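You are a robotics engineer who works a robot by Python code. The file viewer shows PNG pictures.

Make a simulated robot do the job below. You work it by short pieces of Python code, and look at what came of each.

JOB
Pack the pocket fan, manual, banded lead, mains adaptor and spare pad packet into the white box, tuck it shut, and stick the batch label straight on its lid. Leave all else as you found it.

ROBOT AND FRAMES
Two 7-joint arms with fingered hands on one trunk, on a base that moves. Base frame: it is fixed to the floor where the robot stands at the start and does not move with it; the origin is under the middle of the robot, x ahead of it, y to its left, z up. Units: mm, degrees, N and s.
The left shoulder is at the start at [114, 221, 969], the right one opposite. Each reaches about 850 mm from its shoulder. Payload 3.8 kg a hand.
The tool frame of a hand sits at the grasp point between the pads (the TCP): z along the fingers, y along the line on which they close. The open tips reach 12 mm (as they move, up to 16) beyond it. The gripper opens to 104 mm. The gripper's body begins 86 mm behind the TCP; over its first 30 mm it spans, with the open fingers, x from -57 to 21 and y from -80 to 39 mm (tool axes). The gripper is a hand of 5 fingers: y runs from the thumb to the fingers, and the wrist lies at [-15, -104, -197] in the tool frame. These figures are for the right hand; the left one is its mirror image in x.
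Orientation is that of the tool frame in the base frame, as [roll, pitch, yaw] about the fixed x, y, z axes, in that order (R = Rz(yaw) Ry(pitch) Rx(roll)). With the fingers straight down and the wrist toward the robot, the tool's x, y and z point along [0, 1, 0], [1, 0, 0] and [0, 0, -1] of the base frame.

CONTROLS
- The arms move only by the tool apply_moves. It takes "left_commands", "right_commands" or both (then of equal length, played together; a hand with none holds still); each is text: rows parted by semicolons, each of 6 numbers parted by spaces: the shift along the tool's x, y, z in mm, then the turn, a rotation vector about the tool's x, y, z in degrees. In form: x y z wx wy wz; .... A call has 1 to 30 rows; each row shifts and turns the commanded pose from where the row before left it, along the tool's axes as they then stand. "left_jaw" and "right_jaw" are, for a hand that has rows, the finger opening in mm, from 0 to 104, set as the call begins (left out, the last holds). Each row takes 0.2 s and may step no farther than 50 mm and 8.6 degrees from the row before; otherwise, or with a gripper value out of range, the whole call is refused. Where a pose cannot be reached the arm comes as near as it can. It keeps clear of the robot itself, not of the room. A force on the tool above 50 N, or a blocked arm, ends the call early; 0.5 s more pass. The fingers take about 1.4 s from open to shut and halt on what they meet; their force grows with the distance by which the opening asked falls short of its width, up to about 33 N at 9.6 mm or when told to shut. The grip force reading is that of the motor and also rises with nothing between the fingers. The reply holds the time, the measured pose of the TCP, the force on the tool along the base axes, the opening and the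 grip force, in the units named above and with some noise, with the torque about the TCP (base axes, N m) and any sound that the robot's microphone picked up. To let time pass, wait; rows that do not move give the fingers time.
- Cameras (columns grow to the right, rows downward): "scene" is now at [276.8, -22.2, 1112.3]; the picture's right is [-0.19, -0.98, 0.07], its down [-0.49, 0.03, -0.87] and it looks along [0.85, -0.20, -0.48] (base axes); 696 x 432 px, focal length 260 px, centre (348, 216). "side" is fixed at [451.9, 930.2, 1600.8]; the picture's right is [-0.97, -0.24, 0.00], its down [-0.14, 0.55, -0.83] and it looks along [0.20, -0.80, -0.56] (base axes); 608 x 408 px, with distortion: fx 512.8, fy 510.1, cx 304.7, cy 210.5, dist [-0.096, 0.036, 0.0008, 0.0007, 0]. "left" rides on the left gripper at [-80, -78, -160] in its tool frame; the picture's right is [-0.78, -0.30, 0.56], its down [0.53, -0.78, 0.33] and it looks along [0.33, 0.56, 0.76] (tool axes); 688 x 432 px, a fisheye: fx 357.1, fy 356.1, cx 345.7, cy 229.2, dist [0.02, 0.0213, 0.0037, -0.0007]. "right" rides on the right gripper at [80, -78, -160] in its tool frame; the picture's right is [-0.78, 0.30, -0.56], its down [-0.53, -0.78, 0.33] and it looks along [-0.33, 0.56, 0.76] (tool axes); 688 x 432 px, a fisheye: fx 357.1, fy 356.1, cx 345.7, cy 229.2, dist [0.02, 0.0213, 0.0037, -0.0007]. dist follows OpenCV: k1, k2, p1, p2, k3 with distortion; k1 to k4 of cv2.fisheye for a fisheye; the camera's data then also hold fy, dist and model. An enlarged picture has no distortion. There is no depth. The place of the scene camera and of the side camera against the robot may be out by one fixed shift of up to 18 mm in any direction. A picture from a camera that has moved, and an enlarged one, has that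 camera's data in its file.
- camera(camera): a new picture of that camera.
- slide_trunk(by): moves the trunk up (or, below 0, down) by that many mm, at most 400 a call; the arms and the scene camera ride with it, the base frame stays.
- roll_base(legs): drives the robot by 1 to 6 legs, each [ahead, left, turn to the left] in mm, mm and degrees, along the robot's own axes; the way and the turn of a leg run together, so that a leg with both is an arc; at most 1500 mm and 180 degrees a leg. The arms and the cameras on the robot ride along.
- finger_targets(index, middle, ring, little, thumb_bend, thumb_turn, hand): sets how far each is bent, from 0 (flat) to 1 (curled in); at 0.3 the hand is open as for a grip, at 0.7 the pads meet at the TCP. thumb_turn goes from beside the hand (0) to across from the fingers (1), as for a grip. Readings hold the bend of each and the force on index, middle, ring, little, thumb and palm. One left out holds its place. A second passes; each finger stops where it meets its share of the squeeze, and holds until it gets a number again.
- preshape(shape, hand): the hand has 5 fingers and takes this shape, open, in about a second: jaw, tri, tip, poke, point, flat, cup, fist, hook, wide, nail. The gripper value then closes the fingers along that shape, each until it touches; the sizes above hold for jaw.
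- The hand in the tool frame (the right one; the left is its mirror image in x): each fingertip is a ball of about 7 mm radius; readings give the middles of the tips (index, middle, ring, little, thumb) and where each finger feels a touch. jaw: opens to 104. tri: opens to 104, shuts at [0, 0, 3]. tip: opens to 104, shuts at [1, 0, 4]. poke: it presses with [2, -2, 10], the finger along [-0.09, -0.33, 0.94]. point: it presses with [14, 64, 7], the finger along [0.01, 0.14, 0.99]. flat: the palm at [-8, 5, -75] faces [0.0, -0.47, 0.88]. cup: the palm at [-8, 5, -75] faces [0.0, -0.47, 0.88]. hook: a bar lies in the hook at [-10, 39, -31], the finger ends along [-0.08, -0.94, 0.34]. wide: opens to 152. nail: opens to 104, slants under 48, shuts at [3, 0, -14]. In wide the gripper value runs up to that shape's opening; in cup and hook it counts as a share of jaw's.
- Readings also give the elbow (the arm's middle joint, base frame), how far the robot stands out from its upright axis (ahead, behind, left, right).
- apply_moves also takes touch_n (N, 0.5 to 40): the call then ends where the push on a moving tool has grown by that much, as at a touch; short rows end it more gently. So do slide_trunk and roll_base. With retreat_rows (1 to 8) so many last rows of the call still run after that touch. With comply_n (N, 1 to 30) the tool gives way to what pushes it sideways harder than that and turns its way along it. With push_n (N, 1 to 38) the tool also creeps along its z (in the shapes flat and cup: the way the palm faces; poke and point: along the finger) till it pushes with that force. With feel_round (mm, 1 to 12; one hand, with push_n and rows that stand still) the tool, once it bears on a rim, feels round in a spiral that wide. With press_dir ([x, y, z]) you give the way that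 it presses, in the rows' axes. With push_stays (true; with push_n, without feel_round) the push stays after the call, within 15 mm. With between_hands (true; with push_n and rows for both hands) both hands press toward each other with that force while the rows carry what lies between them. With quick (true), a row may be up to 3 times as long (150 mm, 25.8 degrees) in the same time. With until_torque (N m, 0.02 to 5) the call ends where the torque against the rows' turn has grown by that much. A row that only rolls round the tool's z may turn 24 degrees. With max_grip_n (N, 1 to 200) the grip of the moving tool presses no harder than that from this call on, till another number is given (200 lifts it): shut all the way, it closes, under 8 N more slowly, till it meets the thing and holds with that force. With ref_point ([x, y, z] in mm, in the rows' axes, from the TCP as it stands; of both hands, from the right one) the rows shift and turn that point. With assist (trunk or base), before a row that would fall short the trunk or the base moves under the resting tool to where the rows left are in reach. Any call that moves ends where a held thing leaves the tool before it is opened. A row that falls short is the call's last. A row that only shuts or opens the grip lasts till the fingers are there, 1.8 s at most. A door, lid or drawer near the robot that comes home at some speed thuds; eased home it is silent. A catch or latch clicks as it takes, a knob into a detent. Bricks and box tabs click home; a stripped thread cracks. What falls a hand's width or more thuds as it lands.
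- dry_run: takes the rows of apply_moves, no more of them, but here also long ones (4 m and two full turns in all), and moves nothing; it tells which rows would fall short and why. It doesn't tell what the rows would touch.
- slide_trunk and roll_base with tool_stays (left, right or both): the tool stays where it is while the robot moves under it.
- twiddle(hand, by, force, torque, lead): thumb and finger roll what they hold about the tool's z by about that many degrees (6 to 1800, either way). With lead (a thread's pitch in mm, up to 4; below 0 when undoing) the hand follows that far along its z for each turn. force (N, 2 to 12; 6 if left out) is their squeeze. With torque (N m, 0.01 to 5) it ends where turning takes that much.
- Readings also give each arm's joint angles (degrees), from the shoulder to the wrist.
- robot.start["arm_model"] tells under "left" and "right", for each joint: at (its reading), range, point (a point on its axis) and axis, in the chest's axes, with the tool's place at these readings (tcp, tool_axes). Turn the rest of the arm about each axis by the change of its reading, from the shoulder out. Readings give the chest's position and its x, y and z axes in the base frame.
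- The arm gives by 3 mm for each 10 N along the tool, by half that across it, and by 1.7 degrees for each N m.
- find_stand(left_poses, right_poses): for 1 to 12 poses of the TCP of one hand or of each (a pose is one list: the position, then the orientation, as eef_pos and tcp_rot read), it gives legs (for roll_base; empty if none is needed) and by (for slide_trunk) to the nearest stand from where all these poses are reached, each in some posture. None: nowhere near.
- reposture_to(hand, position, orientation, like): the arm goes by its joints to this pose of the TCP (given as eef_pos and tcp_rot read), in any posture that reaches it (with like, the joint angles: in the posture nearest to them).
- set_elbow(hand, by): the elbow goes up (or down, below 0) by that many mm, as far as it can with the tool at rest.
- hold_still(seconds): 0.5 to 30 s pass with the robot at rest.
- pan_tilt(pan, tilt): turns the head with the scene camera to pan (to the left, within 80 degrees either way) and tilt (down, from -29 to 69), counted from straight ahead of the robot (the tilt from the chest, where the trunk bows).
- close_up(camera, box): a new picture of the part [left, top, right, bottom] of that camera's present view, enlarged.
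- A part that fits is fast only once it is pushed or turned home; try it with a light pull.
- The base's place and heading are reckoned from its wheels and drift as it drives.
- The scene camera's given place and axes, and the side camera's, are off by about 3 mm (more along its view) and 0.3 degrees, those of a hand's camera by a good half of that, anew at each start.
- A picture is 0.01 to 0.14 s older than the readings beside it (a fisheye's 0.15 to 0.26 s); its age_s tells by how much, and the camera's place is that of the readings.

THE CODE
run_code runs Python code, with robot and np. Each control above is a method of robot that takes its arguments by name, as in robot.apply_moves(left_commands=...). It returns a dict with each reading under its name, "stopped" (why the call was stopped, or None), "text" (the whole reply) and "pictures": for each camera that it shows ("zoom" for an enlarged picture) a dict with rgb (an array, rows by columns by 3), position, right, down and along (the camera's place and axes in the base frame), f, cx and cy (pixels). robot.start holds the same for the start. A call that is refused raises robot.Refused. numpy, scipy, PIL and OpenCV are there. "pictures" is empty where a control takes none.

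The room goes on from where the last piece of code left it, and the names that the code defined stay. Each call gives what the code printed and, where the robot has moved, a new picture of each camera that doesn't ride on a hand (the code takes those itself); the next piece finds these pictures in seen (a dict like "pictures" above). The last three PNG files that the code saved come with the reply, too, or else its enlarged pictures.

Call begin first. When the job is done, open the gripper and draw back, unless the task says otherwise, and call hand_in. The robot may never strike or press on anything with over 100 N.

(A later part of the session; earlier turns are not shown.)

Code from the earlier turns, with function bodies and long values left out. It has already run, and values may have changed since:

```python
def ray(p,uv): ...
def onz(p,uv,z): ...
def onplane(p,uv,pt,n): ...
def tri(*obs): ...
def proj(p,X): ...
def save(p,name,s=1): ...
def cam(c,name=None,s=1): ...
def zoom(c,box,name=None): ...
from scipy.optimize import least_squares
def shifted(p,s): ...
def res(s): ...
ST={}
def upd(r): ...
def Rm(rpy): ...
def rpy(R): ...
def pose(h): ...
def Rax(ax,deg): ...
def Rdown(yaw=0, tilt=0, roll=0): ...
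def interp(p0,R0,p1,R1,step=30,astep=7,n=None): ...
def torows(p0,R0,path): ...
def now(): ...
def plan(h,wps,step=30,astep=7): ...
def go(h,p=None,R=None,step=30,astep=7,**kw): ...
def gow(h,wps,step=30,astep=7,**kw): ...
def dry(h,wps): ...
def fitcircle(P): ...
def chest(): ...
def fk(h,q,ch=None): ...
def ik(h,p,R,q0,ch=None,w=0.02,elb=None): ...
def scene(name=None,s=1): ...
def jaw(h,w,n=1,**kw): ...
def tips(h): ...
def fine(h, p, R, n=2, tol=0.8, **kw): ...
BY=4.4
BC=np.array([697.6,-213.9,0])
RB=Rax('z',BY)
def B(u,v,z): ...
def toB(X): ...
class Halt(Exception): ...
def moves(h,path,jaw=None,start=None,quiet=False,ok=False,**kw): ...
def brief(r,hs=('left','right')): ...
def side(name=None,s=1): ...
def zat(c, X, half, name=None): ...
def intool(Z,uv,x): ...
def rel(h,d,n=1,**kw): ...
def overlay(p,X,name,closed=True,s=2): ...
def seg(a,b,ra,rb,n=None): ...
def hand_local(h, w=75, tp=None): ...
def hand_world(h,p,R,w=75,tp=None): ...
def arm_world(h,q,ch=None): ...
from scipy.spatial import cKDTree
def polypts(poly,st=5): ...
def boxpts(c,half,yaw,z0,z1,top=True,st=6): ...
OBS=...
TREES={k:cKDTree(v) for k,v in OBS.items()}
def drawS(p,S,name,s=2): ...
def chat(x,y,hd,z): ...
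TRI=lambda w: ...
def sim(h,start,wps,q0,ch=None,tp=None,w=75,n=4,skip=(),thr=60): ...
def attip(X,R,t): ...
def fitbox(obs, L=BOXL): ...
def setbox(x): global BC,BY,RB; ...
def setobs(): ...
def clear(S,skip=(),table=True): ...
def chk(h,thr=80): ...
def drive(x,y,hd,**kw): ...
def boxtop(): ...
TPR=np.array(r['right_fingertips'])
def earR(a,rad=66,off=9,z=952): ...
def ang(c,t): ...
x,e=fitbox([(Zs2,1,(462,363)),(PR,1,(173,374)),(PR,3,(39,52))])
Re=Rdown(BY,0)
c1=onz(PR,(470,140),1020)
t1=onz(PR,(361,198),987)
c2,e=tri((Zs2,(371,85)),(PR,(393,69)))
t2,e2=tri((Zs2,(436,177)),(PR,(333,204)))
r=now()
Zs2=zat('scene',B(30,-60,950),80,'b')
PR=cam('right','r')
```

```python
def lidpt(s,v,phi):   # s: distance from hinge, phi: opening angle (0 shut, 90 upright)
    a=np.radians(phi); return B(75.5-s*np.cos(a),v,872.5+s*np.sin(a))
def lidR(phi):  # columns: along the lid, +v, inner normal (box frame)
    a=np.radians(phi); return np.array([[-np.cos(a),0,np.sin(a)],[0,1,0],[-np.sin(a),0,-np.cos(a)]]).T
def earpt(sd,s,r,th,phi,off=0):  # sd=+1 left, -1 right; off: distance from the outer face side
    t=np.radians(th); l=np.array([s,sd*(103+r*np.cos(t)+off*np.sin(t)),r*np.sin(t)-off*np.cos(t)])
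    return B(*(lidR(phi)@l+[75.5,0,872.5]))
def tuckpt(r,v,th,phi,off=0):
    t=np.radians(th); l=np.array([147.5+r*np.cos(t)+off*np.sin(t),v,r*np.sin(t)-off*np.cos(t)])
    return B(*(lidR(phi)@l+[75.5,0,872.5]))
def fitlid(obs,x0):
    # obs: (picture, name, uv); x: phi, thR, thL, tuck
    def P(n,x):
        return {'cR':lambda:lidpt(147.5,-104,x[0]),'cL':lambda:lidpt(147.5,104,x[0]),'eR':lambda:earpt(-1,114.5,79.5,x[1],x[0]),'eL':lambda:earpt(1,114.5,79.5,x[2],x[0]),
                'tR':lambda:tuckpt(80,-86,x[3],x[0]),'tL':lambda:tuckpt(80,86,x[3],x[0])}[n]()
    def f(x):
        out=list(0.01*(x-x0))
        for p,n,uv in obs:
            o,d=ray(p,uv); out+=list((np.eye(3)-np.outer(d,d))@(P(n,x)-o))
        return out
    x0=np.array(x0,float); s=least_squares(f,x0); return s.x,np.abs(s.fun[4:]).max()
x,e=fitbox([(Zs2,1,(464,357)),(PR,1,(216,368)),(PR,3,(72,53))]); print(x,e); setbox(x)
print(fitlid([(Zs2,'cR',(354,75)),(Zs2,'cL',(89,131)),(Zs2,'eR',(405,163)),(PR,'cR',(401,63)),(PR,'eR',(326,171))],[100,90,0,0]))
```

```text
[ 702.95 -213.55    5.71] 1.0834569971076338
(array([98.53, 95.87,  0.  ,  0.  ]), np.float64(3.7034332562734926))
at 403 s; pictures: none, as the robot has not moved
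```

```python
PHI=98.5; THR=95.; THL=0.; THT=0.
def lidobs(phi,thr,thl,tht):
    pts_=[lidpt(s,v,phi) for s in np.arange(0,148,6) for v in np.arange(-104,105,6.5)]
    ep=polypts([(2,0),(3,18),(14,46),(36,66),(68,79),(115,79),(147,0)],6)
    pts_+=[earpt(-1,s,r,thr,phi) for s,r in ep]+[earpt(1,s,r,thl,phi) for s,r in ep]
    pts_+=[tuckpt(r,v,tht,phi) for r in np.arange(2,81,6) for v in np.arange(-100,101,6.25)]
    return np.array(pts_)
def setobs():
    OBS['lid']=lidobs(PHI,THR,THL,THT)
    OBS['box']=np.vstack([boxpts(BC,(76.5,115.5),BY,783,872,False,4),boxpts(BC,(73.5,106),BY,783,872,False,4)])
    for k in('lid','box'): TREES[k]=cKDTree(OBS[k])
setobs()
go('right',B(-40,-170,1000),Rdown(20,0,0),step=15)
r=jaw('left',34,4); rel('left',[0,0,55],6,touch_n=3)
gow('left',[([620,0,980],Rdown(-60,0,0)),([650,40,1050],Rdown(-10,0,0))],step=25,astep=6)
r=jaw('right',36,3)
Rh=Rdown(BY+90,0,-8); ph=B(-48,-110.7,860)
wp=[(B(-55,-130,960),Rdown(60,0,-4)),(ph+[-6,0,45],Rh),(ph,Rh)]
sim('right',pose('right'),wp,ST['right_joint angles'],tp=ST['right_fingertips'],thr=40)
gow('right',wp[:2],step=20,astep=6)
PR=cam('right'); overlay(PR,boxtop(),'r'); PL=cam('left','l')
```

```text
right pos [679.0, -387.4, 999.8] rot [-179.9, -0.2, 110.2] F [0.0, -0.4, 0.3] w 58.1 ff [0.1, 0.1, 0.0, 0.0, 0.0, 0.0] elb [270.1, -488.2, 1261.5] q [29.4, 115.4, -27.5, 116.8, 115.5, -39.8, -9.0]
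left pos [650.6, -104.4, 914.8] rot [-179.7, -0.1, 2.8] F [0.0, -0.2, 0.5] w 33.1 ff [0.0, 0.0, 0.1, 0.0, 0.1, 0.1] elb [522.0, 272.4, 995.9] q [62.6, 14.7, -58.3, 100.2, 68.7, -78.4, -18.0]
left pos [648.9, 38.2, 1050.1] rot [179.9, 0.4, 80.1] F [-0.7, -0.1, 0.0] w 33.1 ff [0.1, 0.0, 0.1, 0.0, 0.0, 0.0] elb [531.8, 361.4, 1091.4] q [81.5, 32.6, -56.0, 128.4, 55.6, -107.3, 66.7]
[ 661. -348.  960.] err 0.0 q [ 36. 101. -32. 113. 124. -55. -54.] elb [ 290. -510. 1195.] {'h.lid': 22}
[ 660. -328.  905.] err 0.0 q [ 38.  82. -32. 103. 118. -76. -85.] elb [ 337. -506. 1110.] {'h.lid': 10, 'h.box': 24}
[ 666. -328.  860.] err 0.0 q [ 35.  78. -35. 100. 115. -73. -89.] elb [ 344. -501. 1091.] {'h.lid': 11, 'h.box': 7}
right pos [661.4, -327.7, 905.3] rot [-180.0, 8.2, -174.1] F [-0.3, -0.3, 0.4] w 35.3 ff [0.0, 0.1, 0.0, 0.0, 0.1, 0.0] elb [336.2, -505.5, 1110.8] q [37.7, 81.8, -32.3, 102.9, 118.2, -75.7, -85.7]
at 417 s; pictures: scene, side, r.png, l.png
```

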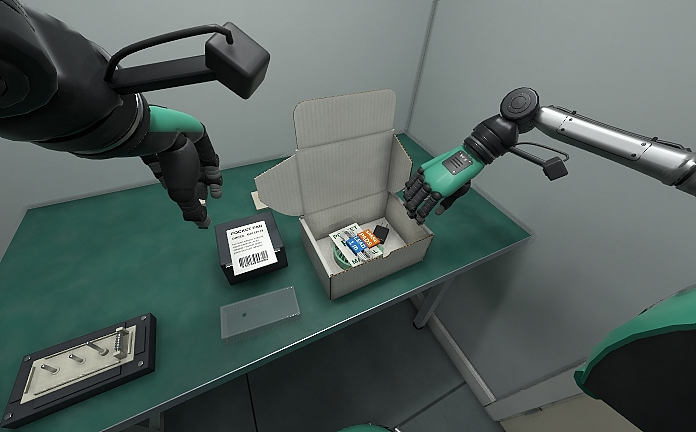

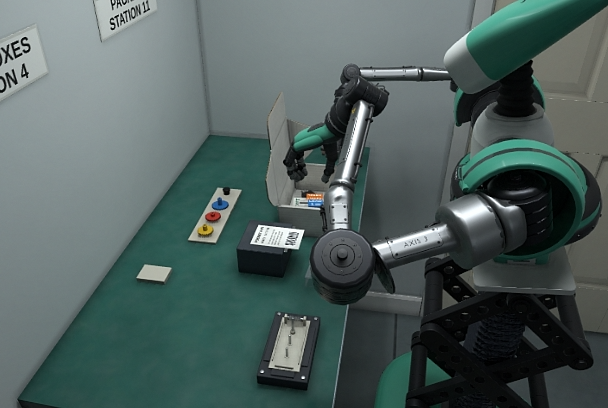

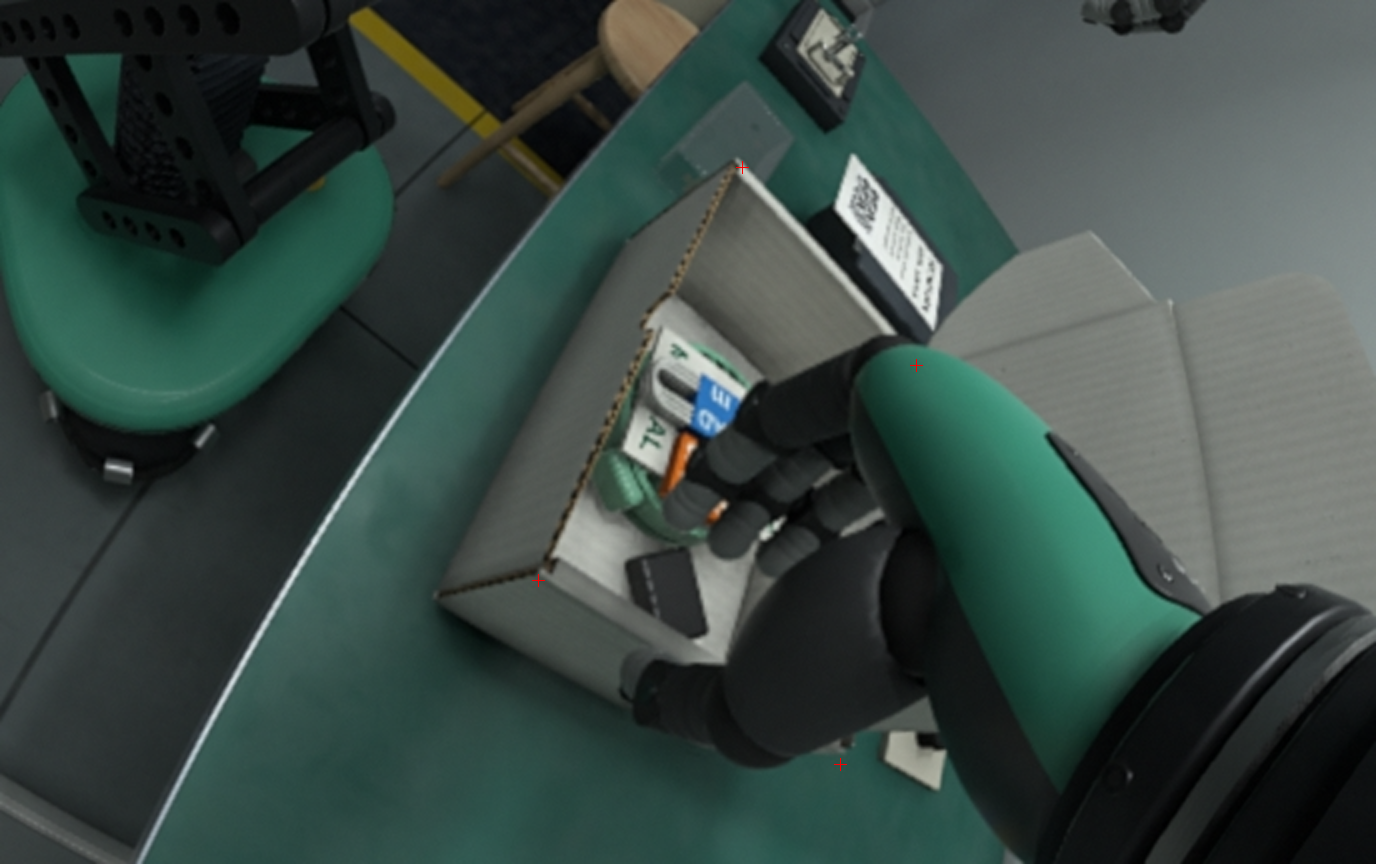

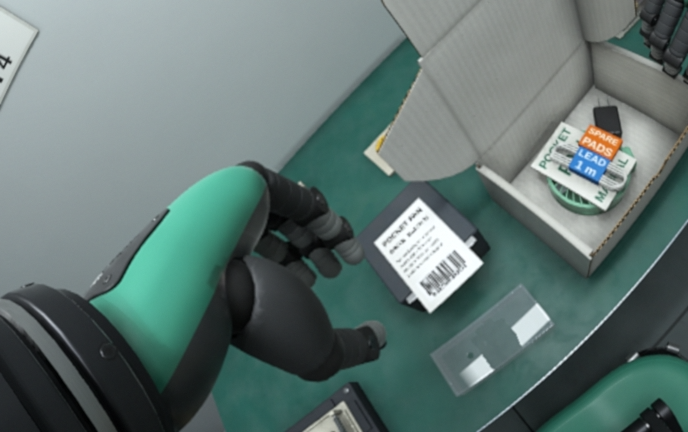

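```python
x,e=fitbox([(PR,1,(271,285.5)),(PR,0,(369,79.5)),(PL,0,(591,254)),(PL,3,(475.5,167))]); print(x,e); setbox(x)
x,e=fitlid([(PL,'cL',(419,62)),(PL,'eL',(379,151)),(PR,'cL',(585,150)),(PR,'eL',(545,115.5))],[98,95,0,0]); print(x,e); PHI=x[0]; setobs()
Rh=Rdown(BY+90,0,-8); ph=B(-48,-110.7,860)
go('right',ph,Rh,step=8,touch_n=3)
r=jaw('right',0,6,max_grip_n=14); brief(r,'right'); print(toB(r['right_eef_pos']))
r=jaw('left',58,4); TPL=np.array(r['left_fingertips']); print(TPL)
Re=Rdown(BY,0)
def eL(th,off=9,r=66,s=80): return (attip(earpt(1,s,r,th,PHI,off),Re,TPL[0]),Re)
p0=eL(0,26)[0]
wp=[(p0+[-70,0,85],Re),(p0+[0,0,80],Re),(p0,Re)]
sim('left',pose('left'),wp+[eL(50),eL(90),eL(135)],ST['left_joint angles'],tp=TPL,thr=40)
gow('left',wp[:2]); go('left',*wp[2],step=10,touch_n=3)
cam('left','l');
```

```text
[ 702.18 -210.65    6.12] 2.2295851129718898
[96.83 95.   -0.05  0.  ] 1.999666309637523
right pos [665.7, -325.6, 859.0] rot [180.0, 8.3, -174.1] F [0.8, 0.7, -0.4] w 35.3 ff [0.0, 0.0, 0.0, 0.0, 0.0, 0.0] elb [342.2, -502.0, 1091.4] q [35.0, 78.1, -34.5, 100.1, 114.7, -72.5, -88.5]
right pos [667.3, -324.9, 860.7] rot [179.7, 7.7, -173.7] F [-0.7, 2.1, 1.4] w 0.0 ff [11.6, 2.9, 2.7, 0.0, 14.5, 0.0] elb [344.9, -499.8, 1088.9] q [35.5, 77.3, -34.5, 99.4, 114.6, -73.7, -88.6]
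[ -46.86 -109.88  860.7 ]
[[ -6.6  35.    4. ]
 [ 11.4  35.9   4.1]
 [ 27.2  35.7  -0.9]
 [ 43.2  38.3 -12.4]
 [ -0.3 -36.7   3.4]]
[ 689.  -28. 1038.] err 0.0 q [  89.   16.  -67.  111.   48. -112.   82.] elb [ 563.  281. 1113.] {}
[ 759.  -28. 1033.] err 0.0 q [  90.   15.  -68.   97.   46. -103.   74.] elb [ 565.  273. 1119.] {'h.lid': 29}
[759. -28. 953.] err 0.0 q [ 83.  17. -74.  99.  40. -97.  77.] elb [ 557.  283. 1082.] {'h.lid': 11}
[691. -52. 961.] err 0.0 q [  82.   14.  -75.  109.   40. -106.   86.] elb [ 558.  270. 1078.] {'h.lid': -7}
[674. -94. 964.] err 0.0 q [  83.    6.  -76.  104.   40. -108.   89.] elb [ 563.  229. 1080.] {'h.lid': 32}
[ 692. -142.  962.] err 0.0 q [  85.   -3.  -77.   92.   39. -105.   87.] elb [ 562.  182. 1089.] {'h.lid': 35}
left pos [759.9, -26.4, 1033.7] rot [-179.7, -0.4, 96.3] F [-0.6, 0.8, 0.8] w 55.9 ff [0.0, 0.0, 0.0, 0.0, 0.0, 0.0] elb [565.9, 286.4, 1170.4] q [101.1, 17.5, -79.9, 96.5, 57.3, -95.9, 79.6]
left pos [759.3, -27.6, 950.6] rot [179.7, 0.0, 96.2] F [-1.0, -0.2, 0.6] w 55.9 ff [0.0, 0.1, 0.0, 0.0, 0.0, 0.0] elb [562.9, 292.7, 1129.8] q [93.9, 18.6, -86.0, 99.0, 49.3, -90.1, 84.6]
at 429 s; pictures: scene, side, l.png
```

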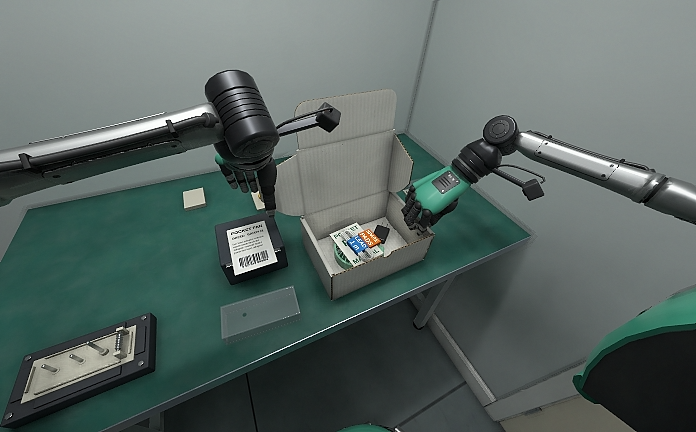

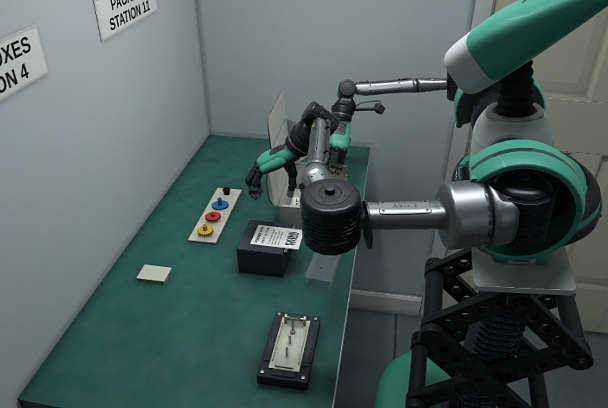

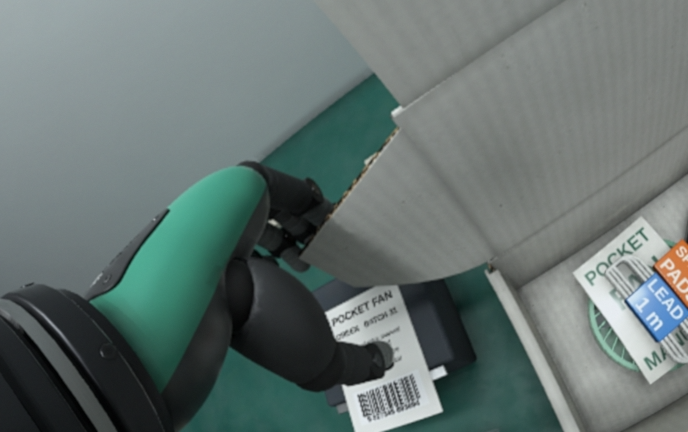

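```python
moves('left',[eL(0,18)]+[eL(a) for a in np.arange(0,71,3.5)])
r=now(); print(r['left_mean force'],r['right_mean force'],r['left_finger forces'])
cam('left','a')
if np.linalg.norm(r['left_mean force'])<5:
    moves('left',[eL(a) for a in np.arange(73.5,134,3.5)])
    r=now(); print(r['left_mean force'],r['right_mean force'],r['left_finger forces'])
    PLo=cam('left','b')
    moves('left',[eL(a,14) for a in np.arange(129,64,-5)])
    PL=cam('left','l')
```

```text
left pos [677.9, -71.0, 963.1] rot [-179.8, 0.1, 96.2] F [1.8, 2.9, -1.0] w 57.9 ff [3.1, 0.1, 0.1, 0.0, 0.0, 0.0] elb [567.7, 261.5, 1133.4] q [93.7, 12.5, -84.8, 107.6, 50.7, -100.3, 95.2]
[0.68, 2.71, -0.39] [-0.12, -2.71, 1.12] [3.1, 0.1, 0.0, 0.1, 0.0, 0.0]
left pos [691.8, -140.6, 961.8] rot [179.8, -0.1, 96.0] F [-0.3, 2.0, -0.1] w 58.3 ff [1.7, 0.0, 0.1, 0.0, 0.0, 0.1] elb [570.4, 191.8, 1135.6] q [94.7, -1.1, -85.9, 92.1, 49.7, -98.4, 94.1]
[-0.75, 1.68, 0.41] [-0.46, -1.43, 0.92] [1.8, 0.0, 0.0, 0.0, 0.1, 0.1]
left pos [679.3, -68.1, 964.0] rot [179.7, 0.0, 95.8] F [0.1, 0.0, 0.1] w 58.6 ff [0.1, 0.0, 0.1, 0.0, 0.1, 0.1] elb [566.6, 265.1, 1132.1] q [94.3, 13.3, -85.0, 108.6, 50.7, -100.2, 95.1]
at 442 s; pictures: scene, side, a.png, b.png, l.png
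```

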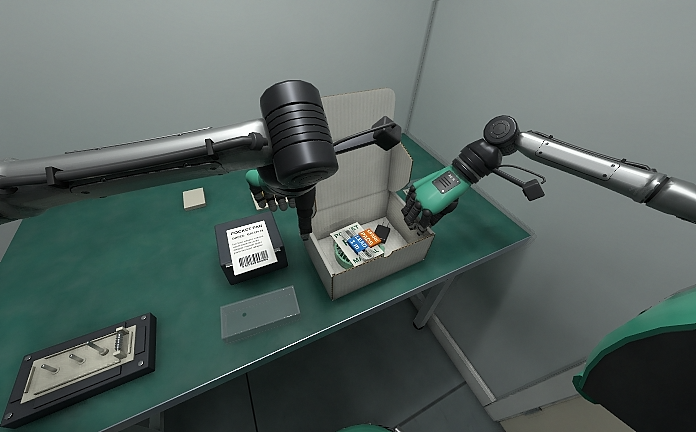

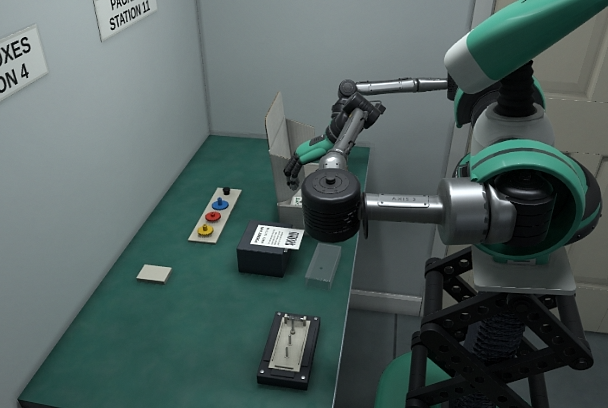

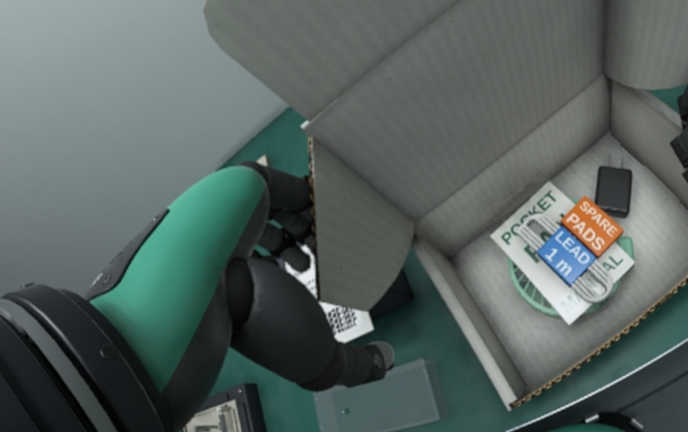

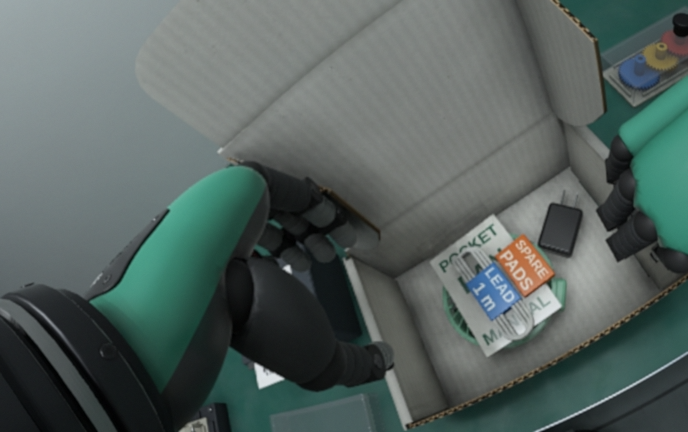

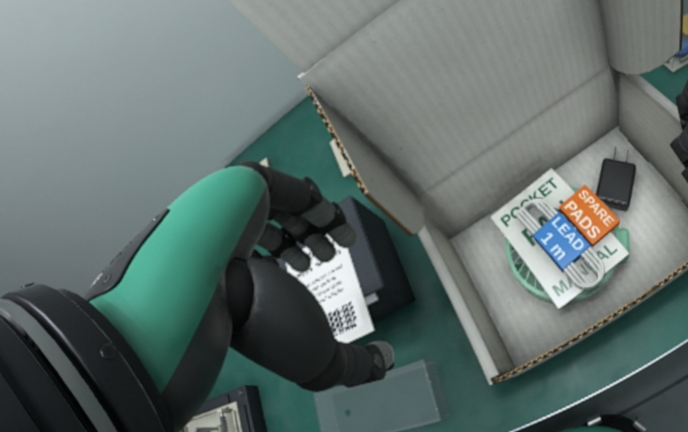

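```python
PLa=PL
go('left',[600,-30,1030],Rdown(-25,0,0),step=20)
PL=cam('left'); Zl=zat('left',B(40,0,930),165,'a'); PR=cam('right','r')
go('left',[590,150,1060],Rdown(-35,0,0),step=25)
Zs=zat('scene',B(20,0,930),115,'b')
```

```text
left pos [599.7, -28.9, 1028.8] rot [179.9, 0.0, 64.9] F [0.3, 0.4, -0.1] w 58.6 ff [0.1, 0.0, 0.0, 0.1, 0.1, 0.1] elb [544.0, 349.9, 1151.7] q [97.1, 30.4, -74.0, 131.0, 64.0, -91.3, 71.4]
left pos [589.5, 149.5, 1062.6] rot [179.8, 0.2, 55.2] F [-0.2, 0.1, -0.5] w 58.6 ff [0.1, 0.0, 0.0, 0.0, 0.0, 0.1] elb [374.1, 499.8, 1149.2] q [89.5, 75.4, -56.0, 142.1, 89.7, -75.9, 33.1]
at 445 s; pictures: scene, side, a.png, r.png, b.png
```

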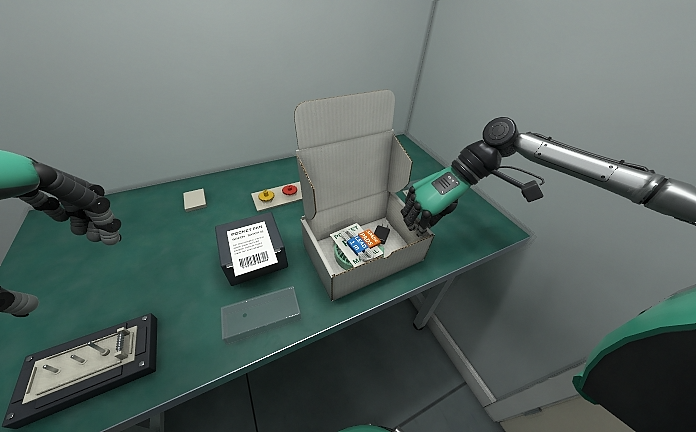

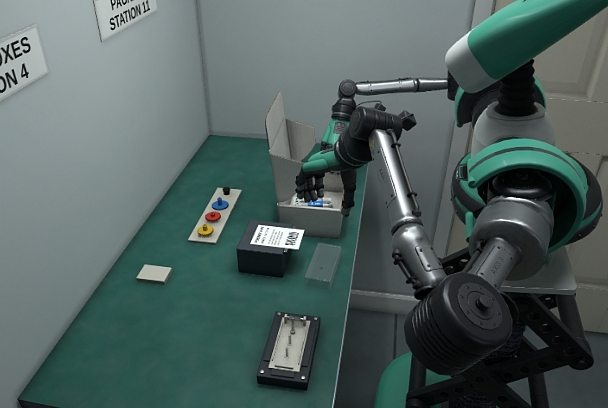

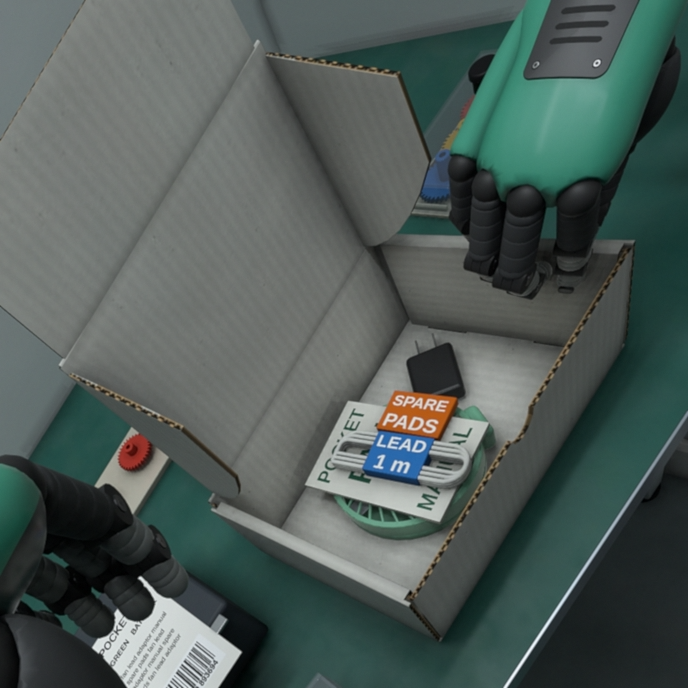

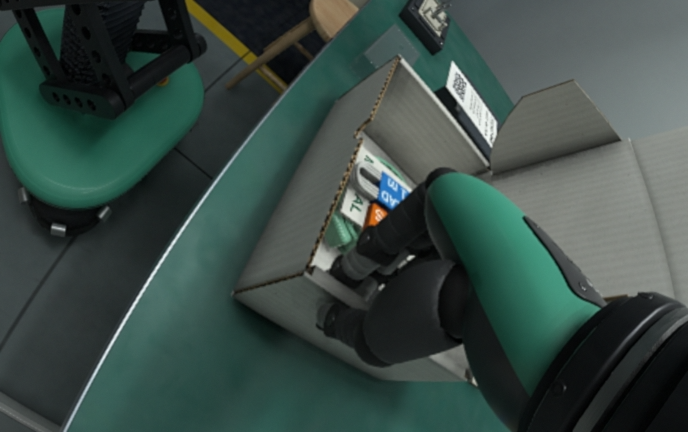

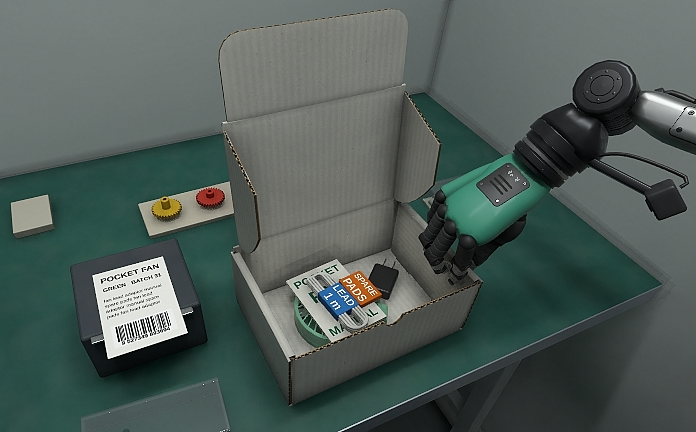

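```python
x,e=fitbox([(Zl,0,(406,607)),(Zl,1,(635,241)),(Zl,3,(211,508)),(PR,0,(399,55)),(PR,1,(305,274)),(Zs,0,(288,361)),(Zs,3,(230,253)),(Zs,1,(483,282))]); print(x,e); setbox(x)
ob=[(Zl,'cL',(61,366)),(Zl,'cR',(258,41)),(Zl,'eL',(183,426)),(Zl,'eR',(398,73)),(PR,'cL',(630,139)),(PR,'eL',(575,80)),(Zs,'cL',(222,122)),(Zs,'cR',(404,85)),(Zs,'eL',(256,195)),(Zs,'eR',(440,143))]
x,e=fitlid(ob,[98,95,95,0]); print(x,e); PHI,THR,THL=x[:3]; setobs()
for n in ('cL','cR','eL','eR'):
    X,e=tri(*[(p,uv) for p,m,uv in ob if m==n]); print(n,toB(X),e)
print('earL low',toB(tri((Zl,(239,481)),(PR,(522,95)),(Zs,(259,238)))[0]),'earR low',toB(tri((Zl,(430,160)),(Zs,(433,183)))[0]))
print('wall inner',toB(onz(Zl,(411,601),872)),toB(onz(Zl,(622,252),872)))
```

```text
[ 699.49 -214.11    5.5 ] 5.333102144392971
[99.67 96.09 89.33  0.  ] 5.1084228648795955
cL [ 102.22  103.52 1019.35] [2.7, 0.2, 2.6]
cR [  40.19  -51.38 1056.69] [2.0, 2.0]
eL [ 20.09 103.38 993.28] [2.0, 0.3, 1.9]
eR [ -18.69  -55.31 1029.67] [1.4, 1.4]
earL low [ 12.64 105.54 944.96] earR low [-27.29 -50.82 992.93]
wall inner [-80.01 112.84 872.  ] [ -79.18 -110.44  872.  ]
at 445 s; pictures: none, as the robot has not moved
```

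```python
Re=Rdown(BY,0)
p0=eL(72,14)[0]
gow('left',[(p0+[-60,50,50],Rdown(-10,0,0)),(p0+[-10,10,0],Re),(p0,Re)],step=20)
moves('left',[eL(a) for a in np.arange(76,139.5,3.5)])
r=now(); print(r['left_mean force'],r['right_mean force'],r['left_finger forces'])
PLo=cam('left','b')
moves('left',[eL(a,14) for a in np.arange(134,70,-5)])
go('left',[610,-10,1030],Rdown(-25,0,0),step=20)
r=jaw('right',34,4); rel('right',RB@np.array([-8,0,55]),6,touch_n=3)
gow('right',[(B(-75,-150,970),Rdown(55,0,-3)),(B(-70,-190,1030),Rdown(25,0,0))],step=20,astep=6)
Zl=zat('left',B(40,0,930),165,'a'); Zr=zat('right',B(40,0,930),165,'r')
```

```text
left pos [683.4, -70.4, 961.1] rot [-179.5, -0.5, 95.6] F [-0.4, 0.3, 0.3] w 58.6 ff [0.0, 0.1, 0.0, 0.1, 0.1, 0.0] elb [570.2, 260.3, 1128.6] q [93.4, 12.5, -84.3, 106.7, 50.4, -100.2, 93.3]
left pos [697.0, -149.1, 965.5] rot [179.8, 0.6, 95.8] F [-0.8, 0.2, 0.5] w 58.4 ff [1.3, 0.0, 0.0, 0.0, 0.1, 0.0] elb [567.3, 186.0, 1145.1] q [95.7, -2.2, -86.7, 89.8, 50.6, -96.4, 93.8]
[-1.25, 1.66, 0.68] [0.42, -0.47, 0.06] [1.5, 0.0, 0.0, 0.1, 0.0, 0.0]
left pos [683.2, -74.7, 965.9] rot [180.0, -0.1, 95.1] F [0.7, 0.0, 0.4] w 58.1 ff [0.0, 0.1, 0.1, 0.1, 0.0, 0.1] elb [570.8, 259.3, 1139.7] q [95.8, 12.3, -86.1, 106.9, 52.0, -98.6, 94.8]
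left pos [609.6, -10.4, 1030.0] rot [-179.8, -0.2, 65.2] F [-0.2, -0.4, -0.5] w 58.1 ff [0.0, 0.0, 0.1, 0.0, 0.0, 0.0] elb [532.0, 368.4, 1161.0] q [98.5, 35.1, -75.1, 131.8, 65.7, -88.6, 69.3]
right pos [658.4, -327.0, 916.8] rot [179.9, 7.8, -174.1] F [0.3, -0.2, 0.1] w 31.9 ff [0.0, 0.0, 0.0, 0.0, 0.0, 0.0] elb [333.3, -504.3, 1115.0] q [37.6, 81.9, -30.9, 103.3, 118.5, -77.0, -84.5]
right pos [646.9, -409.2, 1029.6] rot [179.8, 0.1, 115.0] F [0.4, 0.6, 0.4] w 31.9 ff [0.0, 0.0, 0.0, 0.0, 0.1, 0.0] elb [239.6, -467.9, 1303.7] q [34.8, 125.6, -34.4, 116.6, 136.0, -40.7, -30.4]
at 466 s; pictures: scene, side, b.png, a.png, r.png
```

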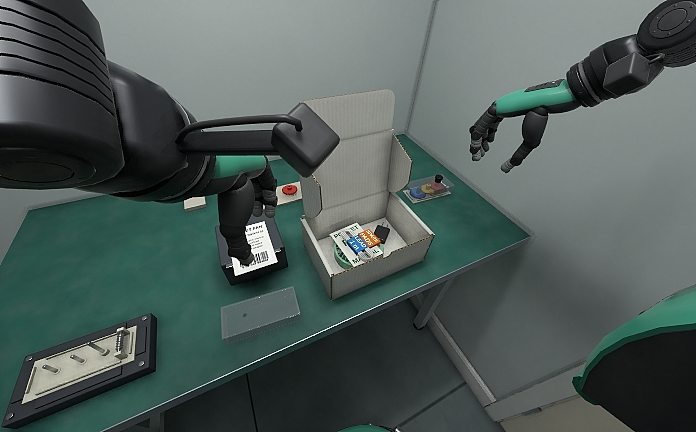

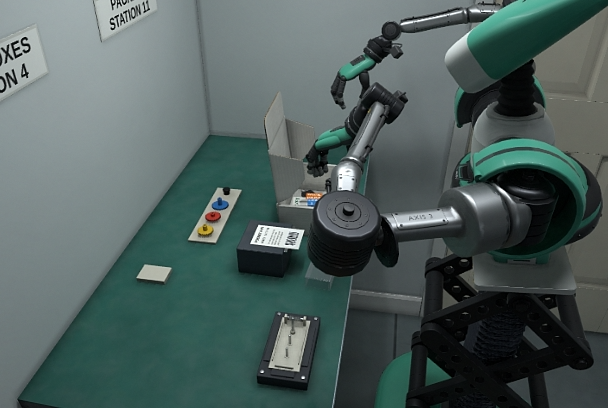

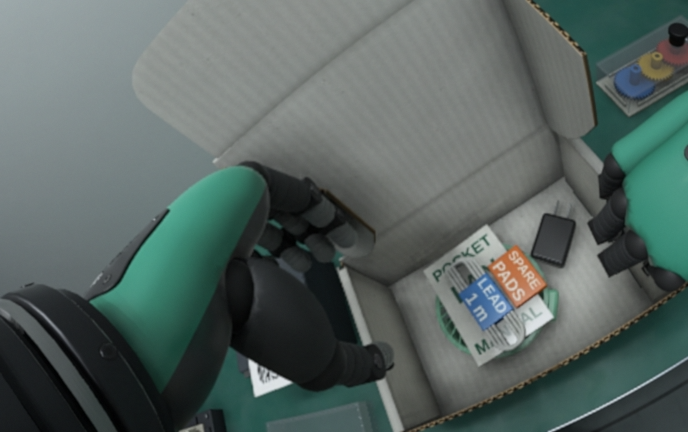

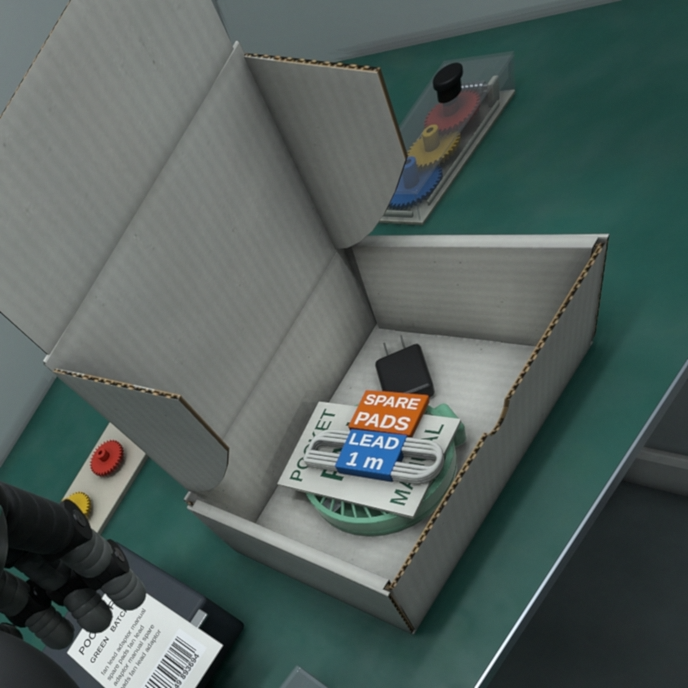

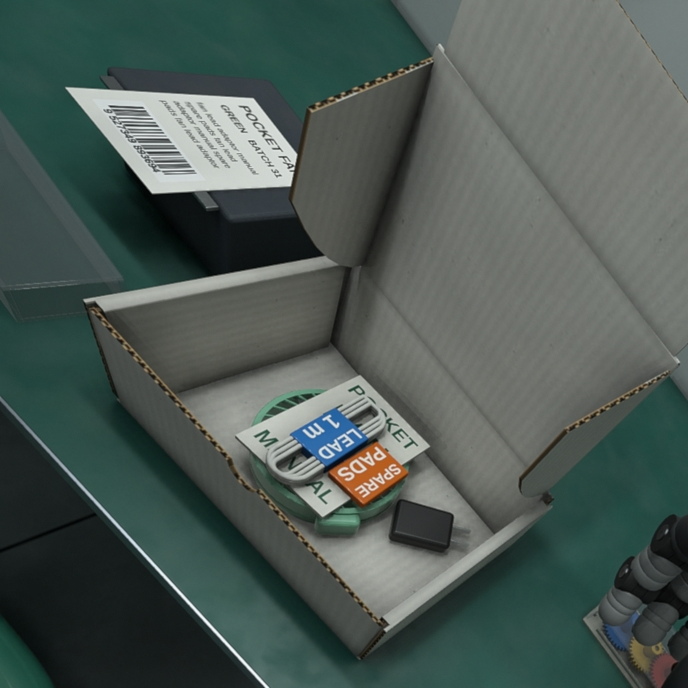

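```python
for n,a,b in [('FL',(384,595),(83,300)),('FR',(608,235),(386,631)),('FLb',(414,632),(118,401)),('FRb',(596,341),(361,659))]: print(n,tri((Zl,a),(Zr,b)))
x,e=fitbox([(Zl,0,(384,595)),(Zl,1,(608,235)),(Zl,3,(186,504)),(Zr,0,(83,300)),(Zr,1,(386,631)),(Zr,2,(553,503))]); print(x,e); setbox(x)
ob=[(Zl,'cL',(45,362)),(Zl,'cR',(237,43)),(Zl,'eL',(180,397)),(Zl,'eR',(379,69)),(Zr,'cL',(439,46)),(Zr,'cR',(678,362)),(Zr,'eL',(309,108)),(Zr,'eR',(568,430))]
x,e=fitlid(ob,[98,95,95,0]); print(x,e); PHI,THR,THL=x[:3]; setobs()
for n in ('cL','cR','eL','eR'):
    X,e=tri(*[(p,uv) for p,m,uv in ob if m==n]); print(n,toB(X),e)
print('earL low',toB(tri((Zl,(228,452)),(Zr,(292,200)))[0]),'earR low',toB(tri((Zl,(406,157)),(Zr,(521,483)))[0]))
print('front inner',toB(onz(Zl,(392,591),872)),toB(onz(Zl,(598,244),872)))
```

```text
FL (array([ 617.21, -105.6 ,  867.37]), [2.0, 2.0])
FR (array([ 637.42, -339.77,  869.72]), [2.0, 2.0])
FLb (array([ 617.17, -108.54,  778.13]), [2.8, 2.8])
FRb (array([ 637.54, -339.43,  781.1 ]), [3.4, 3.4])
[ 703.54 -215.81    5.37] 3.409162494508291
[99.77 93.74 98.76  0.  ] 3.9987688656625164
cL [ 104.98  103.77 1016.51] [1.2, 1.2]
cR [ 102.02 -104.94 1018.43] [1.2, 1.2]
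eL [ 21.78  92.03 991.99] [2.0, 2.0]
eR [ 20.13 -99.37 993.43] [1.9, 1.9]
earL low [ 17.57  93.17 941.04] earR low [  15.06 -100.77  942.37]
front inner [-81.77 114.98 872.  ] [ -78.19 -108.77  872.  ]
at 466 s; pictures: none, as the robot has not moved
```

```python
setbox([702.8,-214.6,5.5]); PHI=100.0; setobs()
r=jaw('left',34,4)
Rh=Rdown(BY-90,0,8); ph=B(-48,110.7,860)
wpl=[(B(-70,150,970),Rdown(-60,0,4)),(ph+[-6,0,45],Rh),(ph,Rh)]
sim('left',pose('left'),wpl,ST['left_joint angles'],tp=ST['left_fingertips'],thr=40)
V0=-35
def tk(th,tilt,r=60,phi=None):
    R=Rdown(BY,tilt,0); return (attip(tuckpt(r,V0,th,PHI if phi is None else phi),R,[0,0,4]),R)
R0=Rdown(BY,0,0)
wpr=[(tk(0,0,125)[0]+[-70,-30,0],R0),tk(0,0,120),tk(0,0,60)]
sim('right',pose('right'),wpr+[tk(0,10),tk(45,37),tk(90,65),tk(112,72)],ST['right_joint angles'],tp=ST['right_fingertips'],thr=40)
gow('left',wpl[:2],step=20,astep=6)
gow('right',wpr[:2],step=25)
PL=cam('left'); overlay(PL,boxtop(),'l'); PR=cam('right'); overlay(PR,[tuckpt(80,v,0,PHI) for v in(-86,-35,0,86)]+[lidpt(147.5,v,PHI) for v in(-104,104)],'r')
```

```text
[619. -72. 970.] err 0.0 q [ 92.  30. -81. 122.  66. -68.  33.] elb [ 544.  345. 1126.] {}
[ 638. -109.  905.] err 0.0 q [ 86.  24. -87. 109.  72. -55.  -1.] elb [ 551.  316. 1095.] {'h.lid': 18, 'h.box': 25}
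[ 644. -109.  860.] err 0.0 q [ 82.  23. -90. 106.  69. -51.  -3.] elb [ 547.  314. 1075.] {'h.lid': 15, 'h.box': 7}
[ 758. -268. 1145.] err 0.0 q [  1. 144.  12. 105. 130. -43.  20.] elb [ 343. -385. 1384.] {}
[ 828. -238. 1140.] err 0.0 q [-19. 144.  29.  90. 122. -48.  25.] elb [ 417. -378. 1357.] {'h.lid': 35}
[ 817. -239. 1081.] err 0.0 q [-19. 143.  24.  98. 116. -40.  31.] elb [ 417. -384. 1353.] {'h.lid': 14}
[ 816. -239. 1081.] err 0.0 q [-12. 144.  16. 108. 102. -26.  47.] elb [ 393. -383. 1367.] {'h.lid': 11}
[ 770. -243. 1070.] err 0.0 q [ -7. 103.  15. 135.  22. -42.  86.] elb [ 334. -501. 1214.] {'h.lid': -5}
[ 744. -246. 1030.] err 0.0 q [-16.  64.   1. 138. -50. -37. 102.] elb [ 262. -482. 1021.] {'h.lid': 25}
[ 745. -246. 1007.] err 0.0 q [-14.  55.  -5. 131. -76. -34. 117.] elb [ 248. -456.  980.] {'h.lid': 31}
left pos [638.0, -108.1, 904.4] rot [179.7, -8.1, 5.5] F [0.8, 0.2, 0.8] w 35.2 ff [0.0, 0.0, 0.1, 0.0, 0.1, 0.0] elb [548.9, 317.1, 1093.7] q [85.6, 24.3, -86.4, 108.9, 72.1, -54.7, -1.9]
right pos [825.5, -237.0, 1141.6] rot [-179.7, 0.1, 95.7] F [0.3, -0.4, 0.0] w 31.9 ff [0.0, 0.0, 0.1, 0.1, 0.1, 0.0] elb [424.3, -394.9, 1337.6] q [-23.1, 138.7, 38.1, 89.7, 113.6, -53.5, 28.2]
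at 474 s; pictures: scene, side, l.png, r.png
```

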